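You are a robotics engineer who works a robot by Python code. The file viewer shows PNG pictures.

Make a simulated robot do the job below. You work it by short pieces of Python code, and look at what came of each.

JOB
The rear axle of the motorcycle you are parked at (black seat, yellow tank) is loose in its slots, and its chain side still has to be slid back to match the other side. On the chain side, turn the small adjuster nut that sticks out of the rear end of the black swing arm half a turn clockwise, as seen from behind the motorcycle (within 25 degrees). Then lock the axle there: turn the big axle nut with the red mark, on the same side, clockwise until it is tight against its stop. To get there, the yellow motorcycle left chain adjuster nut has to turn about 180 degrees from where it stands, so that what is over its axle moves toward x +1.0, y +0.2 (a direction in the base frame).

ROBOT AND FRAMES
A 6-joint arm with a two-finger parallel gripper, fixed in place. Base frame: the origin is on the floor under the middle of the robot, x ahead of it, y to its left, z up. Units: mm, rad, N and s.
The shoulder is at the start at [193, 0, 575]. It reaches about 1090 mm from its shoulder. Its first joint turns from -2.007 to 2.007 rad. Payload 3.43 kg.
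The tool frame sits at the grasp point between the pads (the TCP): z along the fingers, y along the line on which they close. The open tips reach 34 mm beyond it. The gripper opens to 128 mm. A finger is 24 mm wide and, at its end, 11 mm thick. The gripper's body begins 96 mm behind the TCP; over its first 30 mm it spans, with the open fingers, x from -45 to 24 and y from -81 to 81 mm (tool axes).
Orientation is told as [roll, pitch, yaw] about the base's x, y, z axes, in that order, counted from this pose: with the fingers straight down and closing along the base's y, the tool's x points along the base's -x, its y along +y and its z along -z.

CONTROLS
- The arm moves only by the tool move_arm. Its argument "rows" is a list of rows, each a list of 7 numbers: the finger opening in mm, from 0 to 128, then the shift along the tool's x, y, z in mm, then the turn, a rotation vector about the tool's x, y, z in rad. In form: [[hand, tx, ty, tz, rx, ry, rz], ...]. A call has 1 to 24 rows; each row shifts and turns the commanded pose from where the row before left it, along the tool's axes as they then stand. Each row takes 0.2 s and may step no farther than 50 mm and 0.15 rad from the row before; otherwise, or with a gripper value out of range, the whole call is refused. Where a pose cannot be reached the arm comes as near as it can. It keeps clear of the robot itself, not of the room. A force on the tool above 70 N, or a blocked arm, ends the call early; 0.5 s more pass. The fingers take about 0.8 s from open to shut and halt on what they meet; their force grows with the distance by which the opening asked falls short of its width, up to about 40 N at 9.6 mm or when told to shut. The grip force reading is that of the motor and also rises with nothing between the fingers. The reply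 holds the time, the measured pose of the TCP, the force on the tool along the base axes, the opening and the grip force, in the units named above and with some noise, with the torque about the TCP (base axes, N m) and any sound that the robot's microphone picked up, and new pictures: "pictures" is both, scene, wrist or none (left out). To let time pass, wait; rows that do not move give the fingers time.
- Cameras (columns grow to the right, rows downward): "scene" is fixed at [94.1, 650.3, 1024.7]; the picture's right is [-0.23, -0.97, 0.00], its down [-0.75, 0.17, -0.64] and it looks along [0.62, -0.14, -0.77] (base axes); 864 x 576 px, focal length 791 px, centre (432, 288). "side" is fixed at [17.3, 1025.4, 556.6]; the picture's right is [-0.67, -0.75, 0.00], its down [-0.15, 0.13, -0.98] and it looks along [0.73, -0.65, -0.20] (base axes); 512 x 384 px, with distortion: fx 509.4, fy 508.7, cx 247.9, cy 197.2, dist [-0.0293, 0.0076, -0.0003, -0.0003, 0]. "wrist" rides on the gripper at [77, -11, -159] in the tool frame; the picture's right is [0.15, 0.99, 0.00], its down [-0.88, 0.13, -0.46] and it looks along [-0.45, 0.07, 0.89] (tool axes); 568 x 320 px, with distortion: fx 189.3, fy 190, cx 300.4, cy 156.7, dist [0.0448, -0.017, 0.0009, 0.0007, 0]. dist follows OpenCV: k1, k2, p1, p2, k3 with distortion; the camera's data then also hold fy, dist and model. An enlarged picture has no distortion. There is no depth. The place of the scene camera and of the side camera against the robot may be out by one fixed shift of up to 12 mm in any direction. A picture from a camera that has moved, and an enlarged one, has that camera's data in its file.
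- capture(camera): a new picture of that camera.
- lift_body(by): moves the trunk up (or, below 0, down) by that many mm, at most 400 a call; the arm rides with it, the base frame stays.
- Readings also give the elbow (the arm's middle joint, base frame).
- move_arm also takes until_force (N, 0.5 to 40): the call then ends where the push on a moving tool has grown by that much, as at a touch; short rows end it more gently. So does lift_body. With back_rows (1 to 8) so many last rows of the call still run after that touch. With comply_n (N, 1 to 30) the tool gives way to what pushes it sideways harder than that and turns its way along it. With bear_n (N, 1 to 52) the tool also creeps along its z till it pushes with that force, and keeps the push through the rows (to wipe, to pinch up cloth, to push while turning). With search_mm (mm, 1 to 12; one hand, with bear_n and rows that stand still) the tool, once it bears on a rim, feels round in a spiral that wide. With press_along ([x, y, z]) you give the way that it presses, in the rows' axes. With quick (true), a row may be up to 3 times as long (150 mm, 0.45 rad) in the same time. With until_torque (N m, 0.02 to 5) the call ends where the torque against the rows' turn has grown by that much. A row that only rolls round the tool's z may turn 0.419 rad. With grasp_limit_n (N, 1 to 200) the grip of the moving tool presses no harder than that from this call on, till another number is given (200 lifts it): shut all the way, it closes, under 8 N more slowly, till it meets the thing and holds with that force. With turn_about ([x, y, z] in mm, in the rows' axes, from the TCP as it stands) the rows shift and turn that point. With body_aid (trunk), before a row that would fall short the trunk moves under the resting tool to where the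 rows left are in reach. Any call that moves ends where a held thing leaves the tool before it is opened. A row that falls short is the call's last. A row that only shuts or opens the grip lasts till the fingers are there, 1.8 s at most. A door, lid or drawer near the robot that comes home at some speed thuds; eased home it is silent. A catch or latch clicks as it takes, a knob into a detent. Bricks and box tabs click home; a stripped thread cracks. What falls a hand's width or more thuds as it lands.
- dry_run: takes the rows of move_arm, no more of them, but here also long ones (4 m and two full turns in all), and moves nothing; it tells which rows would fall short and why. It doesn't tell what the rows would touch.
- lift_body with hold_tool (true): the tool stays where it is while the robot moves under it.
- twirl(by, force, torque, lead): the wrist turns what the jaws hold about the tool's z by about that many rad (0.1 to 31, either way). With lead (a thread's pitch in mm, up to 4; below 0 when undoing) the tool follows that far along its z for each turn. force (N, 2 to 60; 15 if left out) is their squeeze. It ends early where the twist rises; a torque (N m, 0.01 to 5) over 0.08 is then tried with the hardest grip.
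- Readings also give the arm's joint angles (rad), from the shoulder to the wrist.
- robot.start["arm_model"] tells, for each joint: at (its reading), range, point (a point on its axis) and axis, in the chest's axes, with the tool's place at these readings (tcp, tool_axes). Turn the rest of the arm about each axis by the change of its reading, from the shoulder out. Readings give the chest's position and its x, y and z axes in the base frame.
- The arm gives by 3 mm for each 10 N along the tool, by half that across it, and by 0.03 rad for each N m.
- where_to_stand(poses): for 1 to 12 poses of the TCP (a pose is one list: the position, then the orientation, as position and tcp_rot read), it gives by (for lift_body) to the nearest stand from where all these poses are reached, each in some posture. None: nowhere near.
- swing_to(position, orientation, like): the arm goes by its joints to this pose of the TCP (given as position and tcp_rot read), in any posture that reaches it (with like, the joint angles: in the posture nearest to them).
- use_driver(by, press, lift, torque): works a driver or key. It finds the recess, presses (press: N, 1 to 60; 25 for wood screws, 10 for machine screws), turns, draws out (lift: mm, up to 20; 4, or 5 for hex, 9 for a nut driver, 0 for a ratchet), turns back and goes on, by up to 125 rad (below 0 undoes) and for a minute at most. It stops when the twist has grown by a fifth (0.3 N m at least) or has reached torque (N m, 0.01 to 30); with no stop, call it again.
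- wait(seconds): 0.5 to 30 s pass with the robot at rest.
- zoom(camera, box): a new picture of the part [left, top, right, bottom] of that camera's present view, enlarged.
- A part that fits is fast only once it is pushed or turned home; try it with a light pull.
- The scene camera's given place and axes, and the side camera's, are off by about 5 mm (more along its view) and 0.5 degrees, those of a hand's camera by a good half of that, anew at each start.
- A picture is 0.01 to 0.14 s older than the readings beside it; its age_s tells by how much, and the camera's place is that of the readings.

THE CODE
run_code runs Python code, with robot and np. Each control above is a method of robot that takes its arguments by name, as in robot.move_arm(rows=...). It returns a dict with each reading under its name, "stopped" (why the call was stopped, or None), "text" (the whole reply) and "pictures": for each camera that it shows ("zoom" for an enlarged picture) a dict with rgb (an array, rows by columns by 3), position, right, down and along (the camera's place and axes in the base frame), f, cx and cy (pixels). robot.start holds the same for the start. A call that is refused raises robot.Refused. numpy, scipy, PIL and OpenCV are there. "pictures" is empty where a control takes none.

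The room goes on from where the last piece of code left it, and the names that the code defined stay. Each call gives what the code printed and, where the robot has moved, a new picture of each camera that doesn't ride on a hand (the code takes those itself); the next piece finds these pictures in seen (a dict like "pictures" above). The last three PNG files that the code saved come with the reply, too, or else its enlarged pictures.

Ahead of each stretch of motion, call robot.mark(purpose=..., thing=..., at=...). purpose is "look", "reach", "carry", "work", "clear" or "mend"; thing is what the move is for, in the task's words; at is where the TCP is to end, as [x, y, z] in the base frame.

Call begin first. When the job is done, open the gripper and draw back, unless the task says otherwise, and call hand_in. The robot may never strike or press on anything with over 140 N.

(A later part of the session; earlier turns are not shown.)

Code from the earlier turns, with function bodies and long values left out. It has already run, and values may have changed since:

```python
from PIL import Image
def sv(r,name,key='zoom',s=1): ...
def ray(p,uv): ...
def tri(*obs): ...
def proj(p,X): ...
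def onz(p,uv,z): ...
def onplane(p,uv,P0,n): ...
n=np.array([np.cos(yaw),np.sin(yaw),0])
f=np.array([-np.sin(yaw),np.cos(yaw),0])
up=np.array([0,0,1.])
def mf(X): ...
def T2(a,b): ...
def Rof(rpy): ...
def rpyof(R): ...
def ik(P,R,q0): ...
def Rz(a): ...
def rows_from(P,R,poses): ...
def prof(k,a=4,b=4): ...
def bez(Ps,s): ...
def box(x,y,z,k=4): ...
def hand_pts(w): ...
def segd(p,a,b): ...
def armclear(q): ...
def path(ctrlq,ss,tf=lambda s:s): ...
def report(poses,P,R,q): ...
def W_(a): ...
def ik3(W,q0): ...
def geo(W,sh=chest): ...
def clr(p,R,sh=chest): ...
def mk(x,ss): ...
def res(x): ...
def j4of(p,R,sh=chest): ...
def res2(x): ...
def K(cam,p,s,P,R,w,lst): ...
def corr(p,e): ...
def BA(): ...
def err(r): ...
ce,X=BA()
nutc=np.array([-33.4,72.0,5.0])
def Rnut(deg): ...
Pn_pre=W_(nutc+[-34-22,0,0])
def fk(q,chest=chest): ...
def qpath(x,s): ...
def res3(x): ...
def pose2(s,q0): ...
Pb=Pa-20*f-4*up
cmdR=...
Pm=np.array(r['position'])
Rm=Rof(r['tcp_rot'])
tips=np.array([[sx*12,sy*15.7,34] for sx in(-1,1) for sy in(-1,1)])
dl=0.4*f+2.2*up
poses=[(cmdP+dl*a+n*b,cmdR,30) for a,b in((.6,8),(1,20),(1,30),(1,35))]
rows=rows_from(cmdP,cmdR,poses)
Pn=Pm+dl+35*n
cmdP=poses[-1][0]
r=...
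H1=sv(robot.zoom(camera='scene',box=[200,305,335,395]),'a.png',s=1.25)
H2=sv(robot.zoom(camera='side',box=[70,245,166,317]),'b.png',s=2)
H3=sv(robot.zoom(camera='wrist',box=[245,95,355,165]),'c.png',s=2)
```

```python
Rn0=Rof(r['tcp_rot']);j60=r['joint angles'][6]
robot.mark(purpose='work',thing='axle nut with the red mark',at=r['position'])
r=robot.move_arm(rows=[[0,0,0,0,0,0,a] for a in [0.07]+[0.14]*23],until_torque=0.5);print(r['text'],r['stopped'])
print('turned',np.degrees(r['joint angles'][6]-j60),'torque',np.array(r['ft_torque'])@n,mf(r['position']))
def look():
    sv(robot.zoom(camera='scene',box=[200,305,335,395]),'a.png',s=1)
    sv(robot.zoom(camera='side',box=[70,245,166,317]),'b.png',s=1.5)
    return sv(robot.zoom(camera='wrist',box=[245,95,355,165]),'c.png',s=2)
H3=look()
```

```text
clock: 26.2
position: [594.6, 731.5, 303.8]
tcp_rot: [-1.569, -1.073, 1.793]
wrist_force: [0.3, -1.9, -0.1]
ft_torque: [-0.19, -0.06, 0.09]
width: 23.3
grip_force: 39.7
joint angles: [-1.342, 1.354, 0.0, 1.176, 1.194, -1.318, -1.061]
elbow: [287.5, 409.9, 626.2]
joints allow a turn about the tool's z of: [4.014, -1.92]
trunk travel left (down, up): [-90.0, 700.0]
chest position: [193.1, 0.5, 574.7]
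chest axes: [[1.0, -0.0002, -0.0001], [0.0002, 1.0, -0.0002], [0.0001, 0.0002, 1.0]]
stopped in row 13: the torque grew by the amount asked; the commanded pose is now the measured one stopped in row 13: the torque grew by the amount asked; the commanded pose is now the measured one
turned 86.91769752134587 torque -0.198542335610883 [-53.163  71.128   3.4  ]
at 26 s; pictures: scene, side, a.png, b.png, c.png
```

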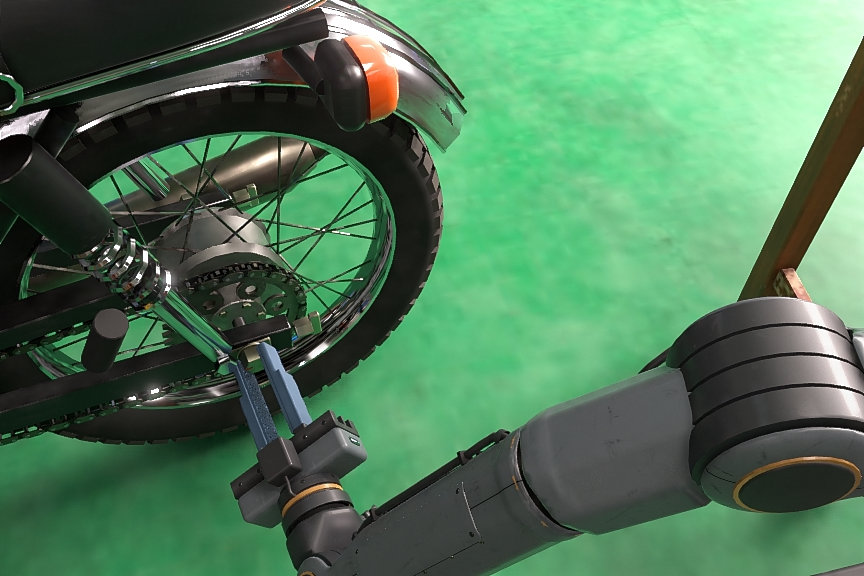

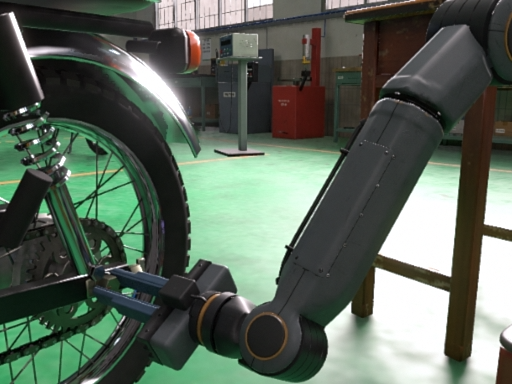

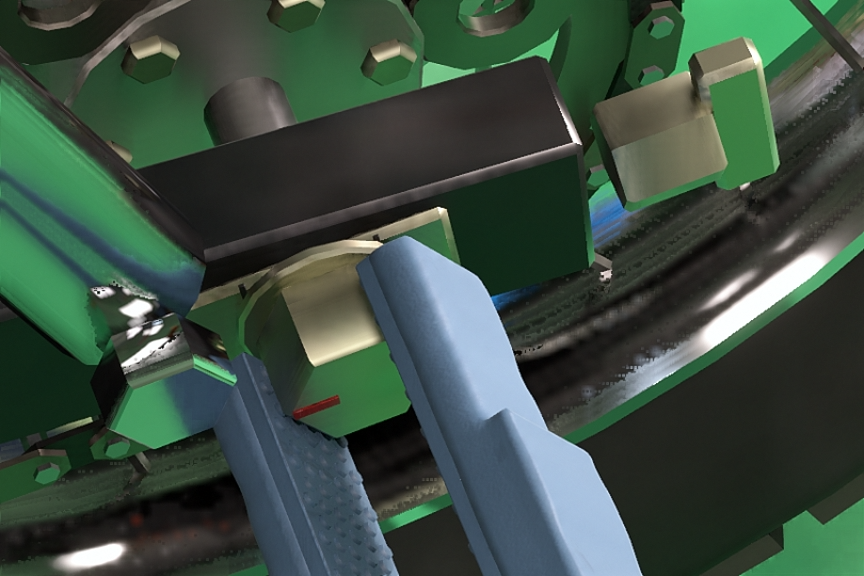

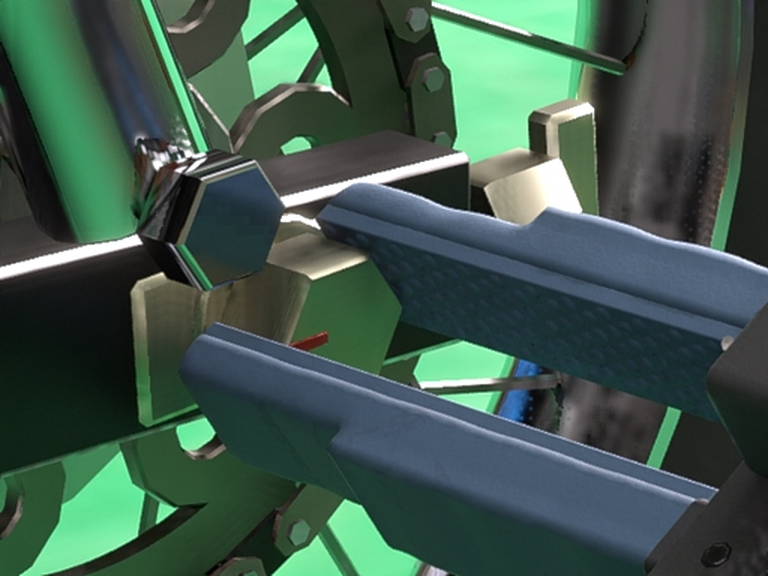

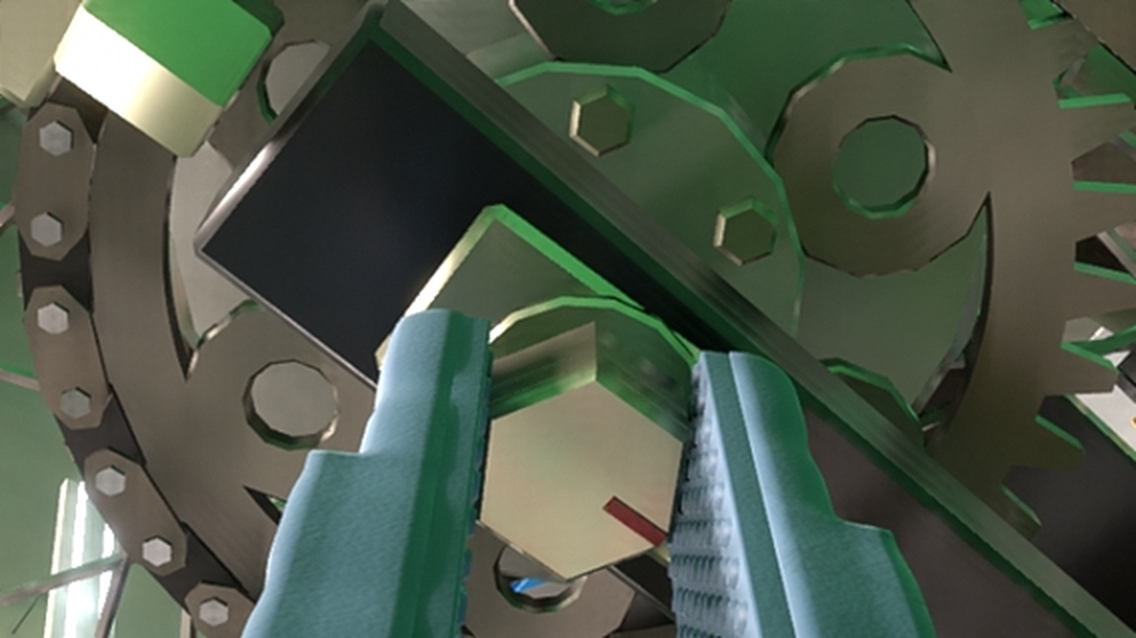

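```python
b0=robot.zoom(camera='scene',box=[225,335,285,375])['pictures']['zoom']['rgb']
robot.mark(purpose='work',thing='axle nut with the red mark',at=r['position'])
r=robot.move_arm(rows=[[0,0,0,0,0,0,0.025]]*8,until_torque=0.6);print(r['text'])
print('turned',np.degrees(r['joint angles'][6]-j60),'torque',np.array(r['ft_torque'])@n,mf(r['position']))
b1=robot.zoom(camera='scene',box=[225,335,285,375])['pictures']['zoom']['rgb']
def red(im):
    im=im.astype(int);m=(im[...,0]>im[...,1]*1.8+10)&(im[...,0]>im[...,2]*1.8+10)&(im[...,0]>50);ys,xs=np.nonzero(m);return xs.mean(),ys.mean(),m.sum()
print(red(b0),red(b1));Image.fromarray(np.hstack([b0,b1])).save('a.png')
H3=sv(robot.zoom(camera='wrist',box=[245,95,355,165]),'c.png',s=2)
```

```text
clock: 27.1
position: [594.5, 731.6, 303.9]
tcp_rot: [-1.569, -1.076, 1.79]
wrist_force: [1.3, -1.7, 1.8]
ft_torque: [-0.2, -0.09, 0.3]
width: 23.7
grip_force: 40.2
joint angles: [-1.342, 1.354, 0.0, 1.175, 1.196, -1.318, -1.058]
elbow: [287.5, 409.9, 626.2]
joints allow a turn about the tool's z of: [4.014, -1.92]
trunk travel left (down, up): [-90.0, 700.0]
chest position: [193.1, 0.5, 574.8]
chest axes: [[1.0, 0.0001, 0.0], [-0.0001, 1.0, -0.0002], [0.0, 0.0002, 1.0]]
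stopped in row 3: the torque grew by the amount asked; the commanded pose is now the measured one
turned 87.08958485988512 torque -0.2148930671809267 [-53.239  71.248   3.5  ]
(np.float64(349.07445708376423), np.float64(484.8019648397104), np.int64(1934)) (np.float64(348.6640461215933), np.float64(484.92348008385744), np.int64(1908))
at 27 s; pictures: scene, side, a.png, c.png
```

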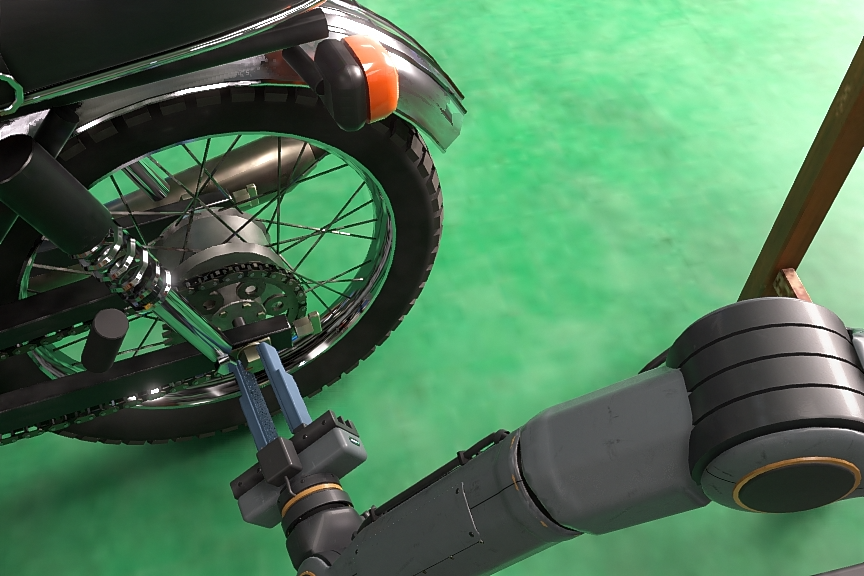

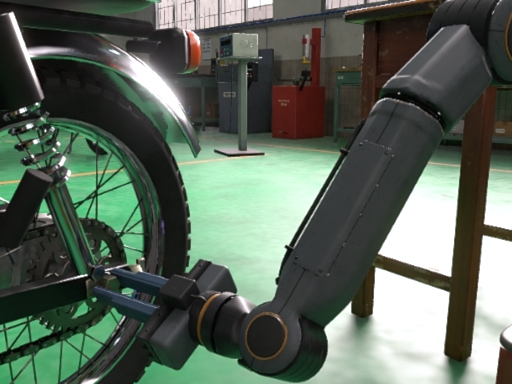

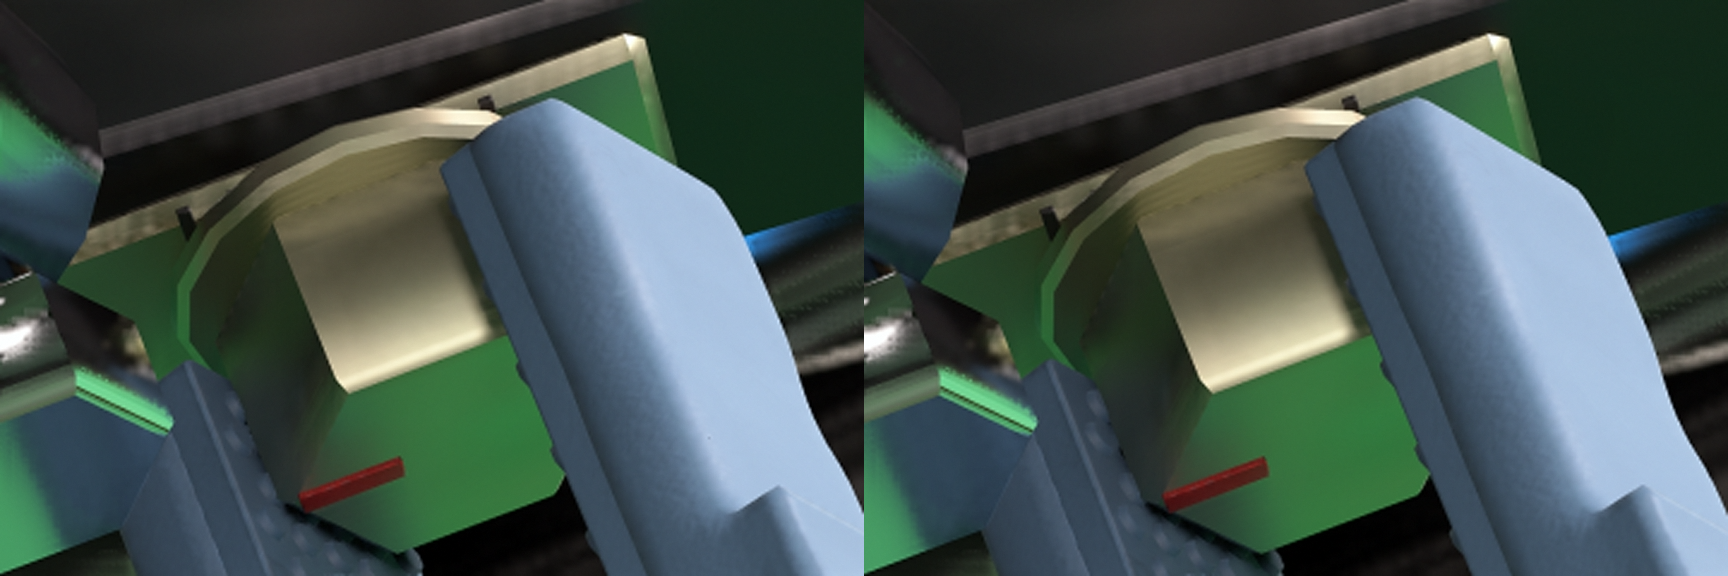

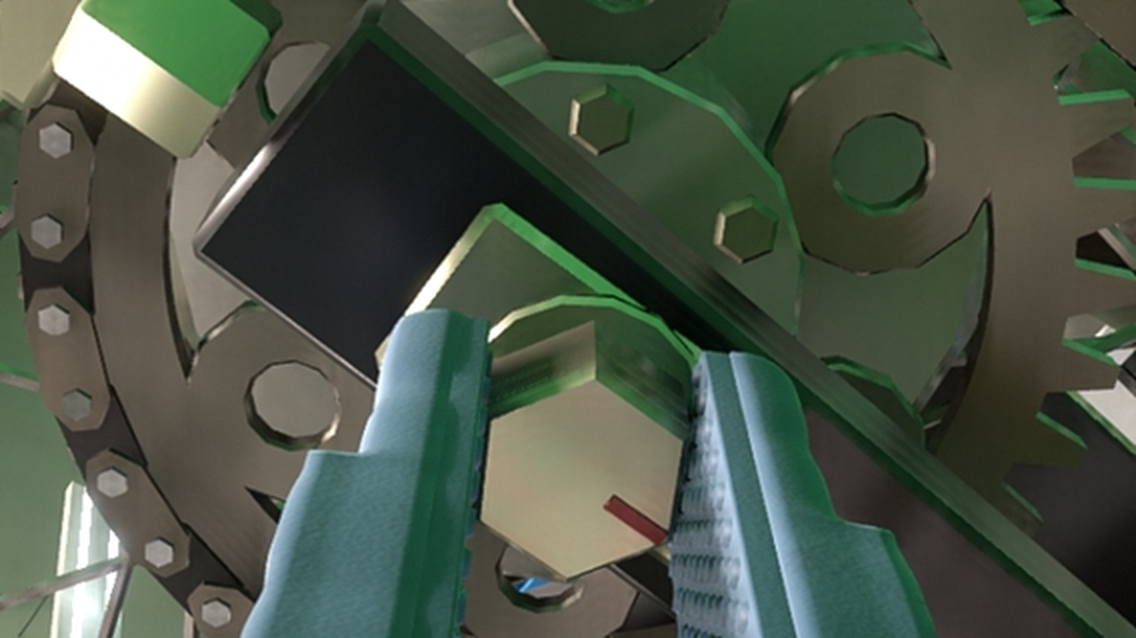

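```python
Pe=np.array(r['position'])-120*n
robot.mark(purpose='clear',thing='axle nut with the red mark',at=Pe.round(1).tolist())
r=robot.move_arm(rows=[[35,0,0,0,0,0,0],[35,0,0,-12,0,0,0],[35,0,0,-26,0,0,0],[45,0,0,-36,0,0,0],[70,0,0,-32,0,0,0],[80,0,0,-14,0,0,0]]);print(r['text'])
b2=robot.zoom(camera='scene',box=[225,335,285,375])['pictures']['zoom']['rgb'];print(red(b1),red(b2))
sv(robot.zoom(camera='scene',box=[210,290,354,386]),'a.png')
sv(robot.zoom(camera='side',box=[70,240,166,312]),'b.png',s=1.5);
```

```text
clock: 29.0
position: [478.9, 704.8, 303.8]
tcp_rot: [-1.572, -1.083, 1.796]
wrist_force: [-0.6, 1.2, 0.2]
ft_torque: [-0.01, -0.02, 0.0]
width: 79.6
grip_force: 0.1
joint angles: [-1.51, 1.286, 0.0, 1.36, 1.319, -1.438, -0.965]
elbow: [217.2, 416.0, 653.3]
joints allow a turn about the tool's z of: [3.84, -1.92]
trunk travel left (down, up): [-90.0, 700.0]
chest position: [193.2, 0.5, 574.8]
chest axes: [[1.0, -0.0001, -0.0001], [0.0001, 1.0, -0.0002], [0.0001, 0.0002, 1.0]]
(np.float64(348.6640461215933), np.float64(484.92348008385744), np.int64(1908)) (np.float64(350.84564102564104), np.float64(484.2605128205128), np.int64(1950))
at 29 s; pictures: scene, side, a.png, b.png
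```

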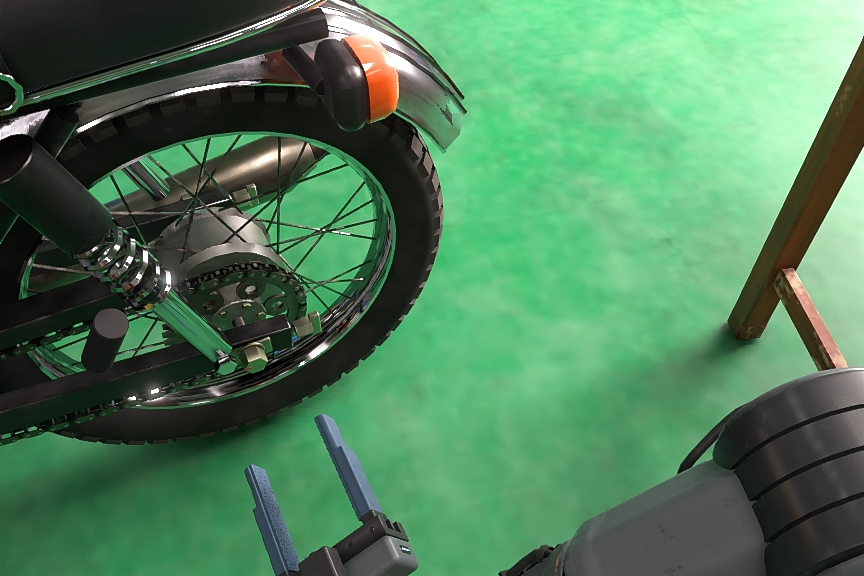

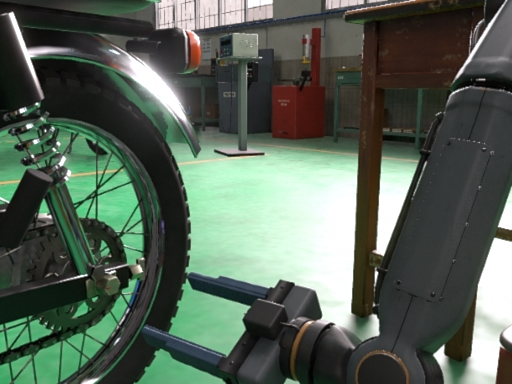

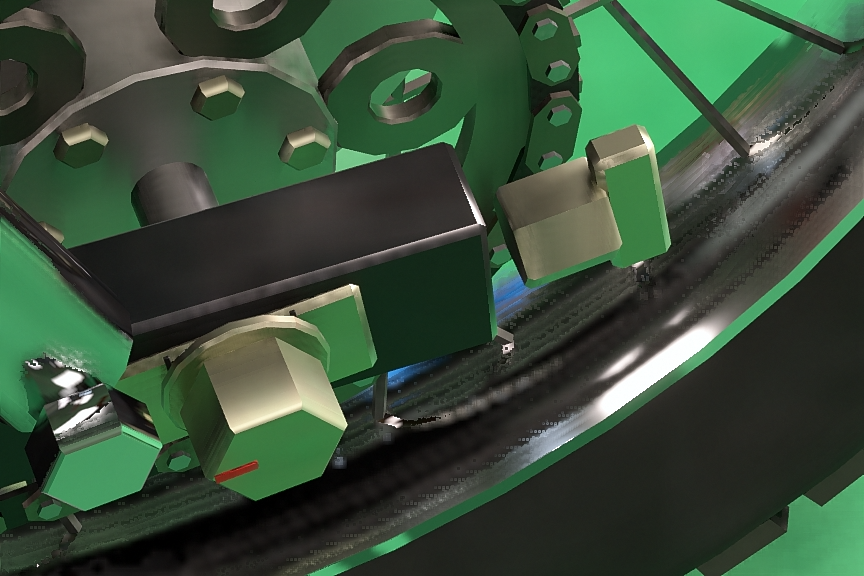

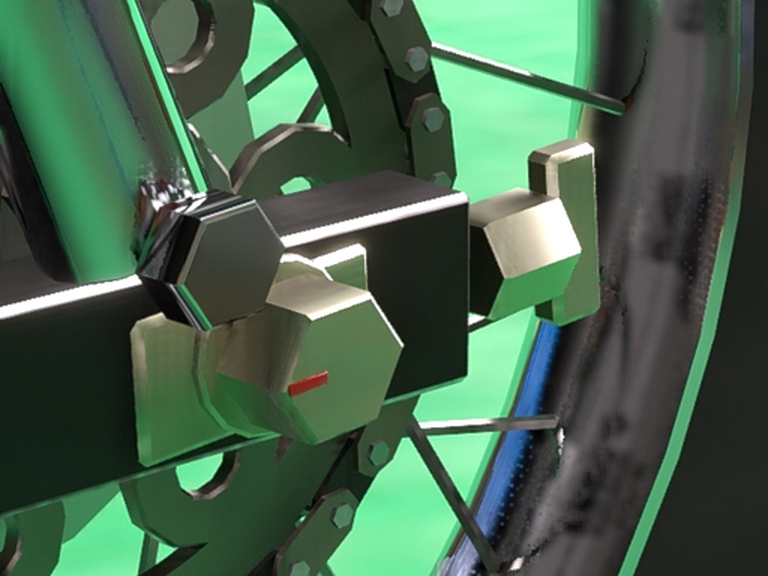

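Request:
hand_in()

```text
Handed in.
```

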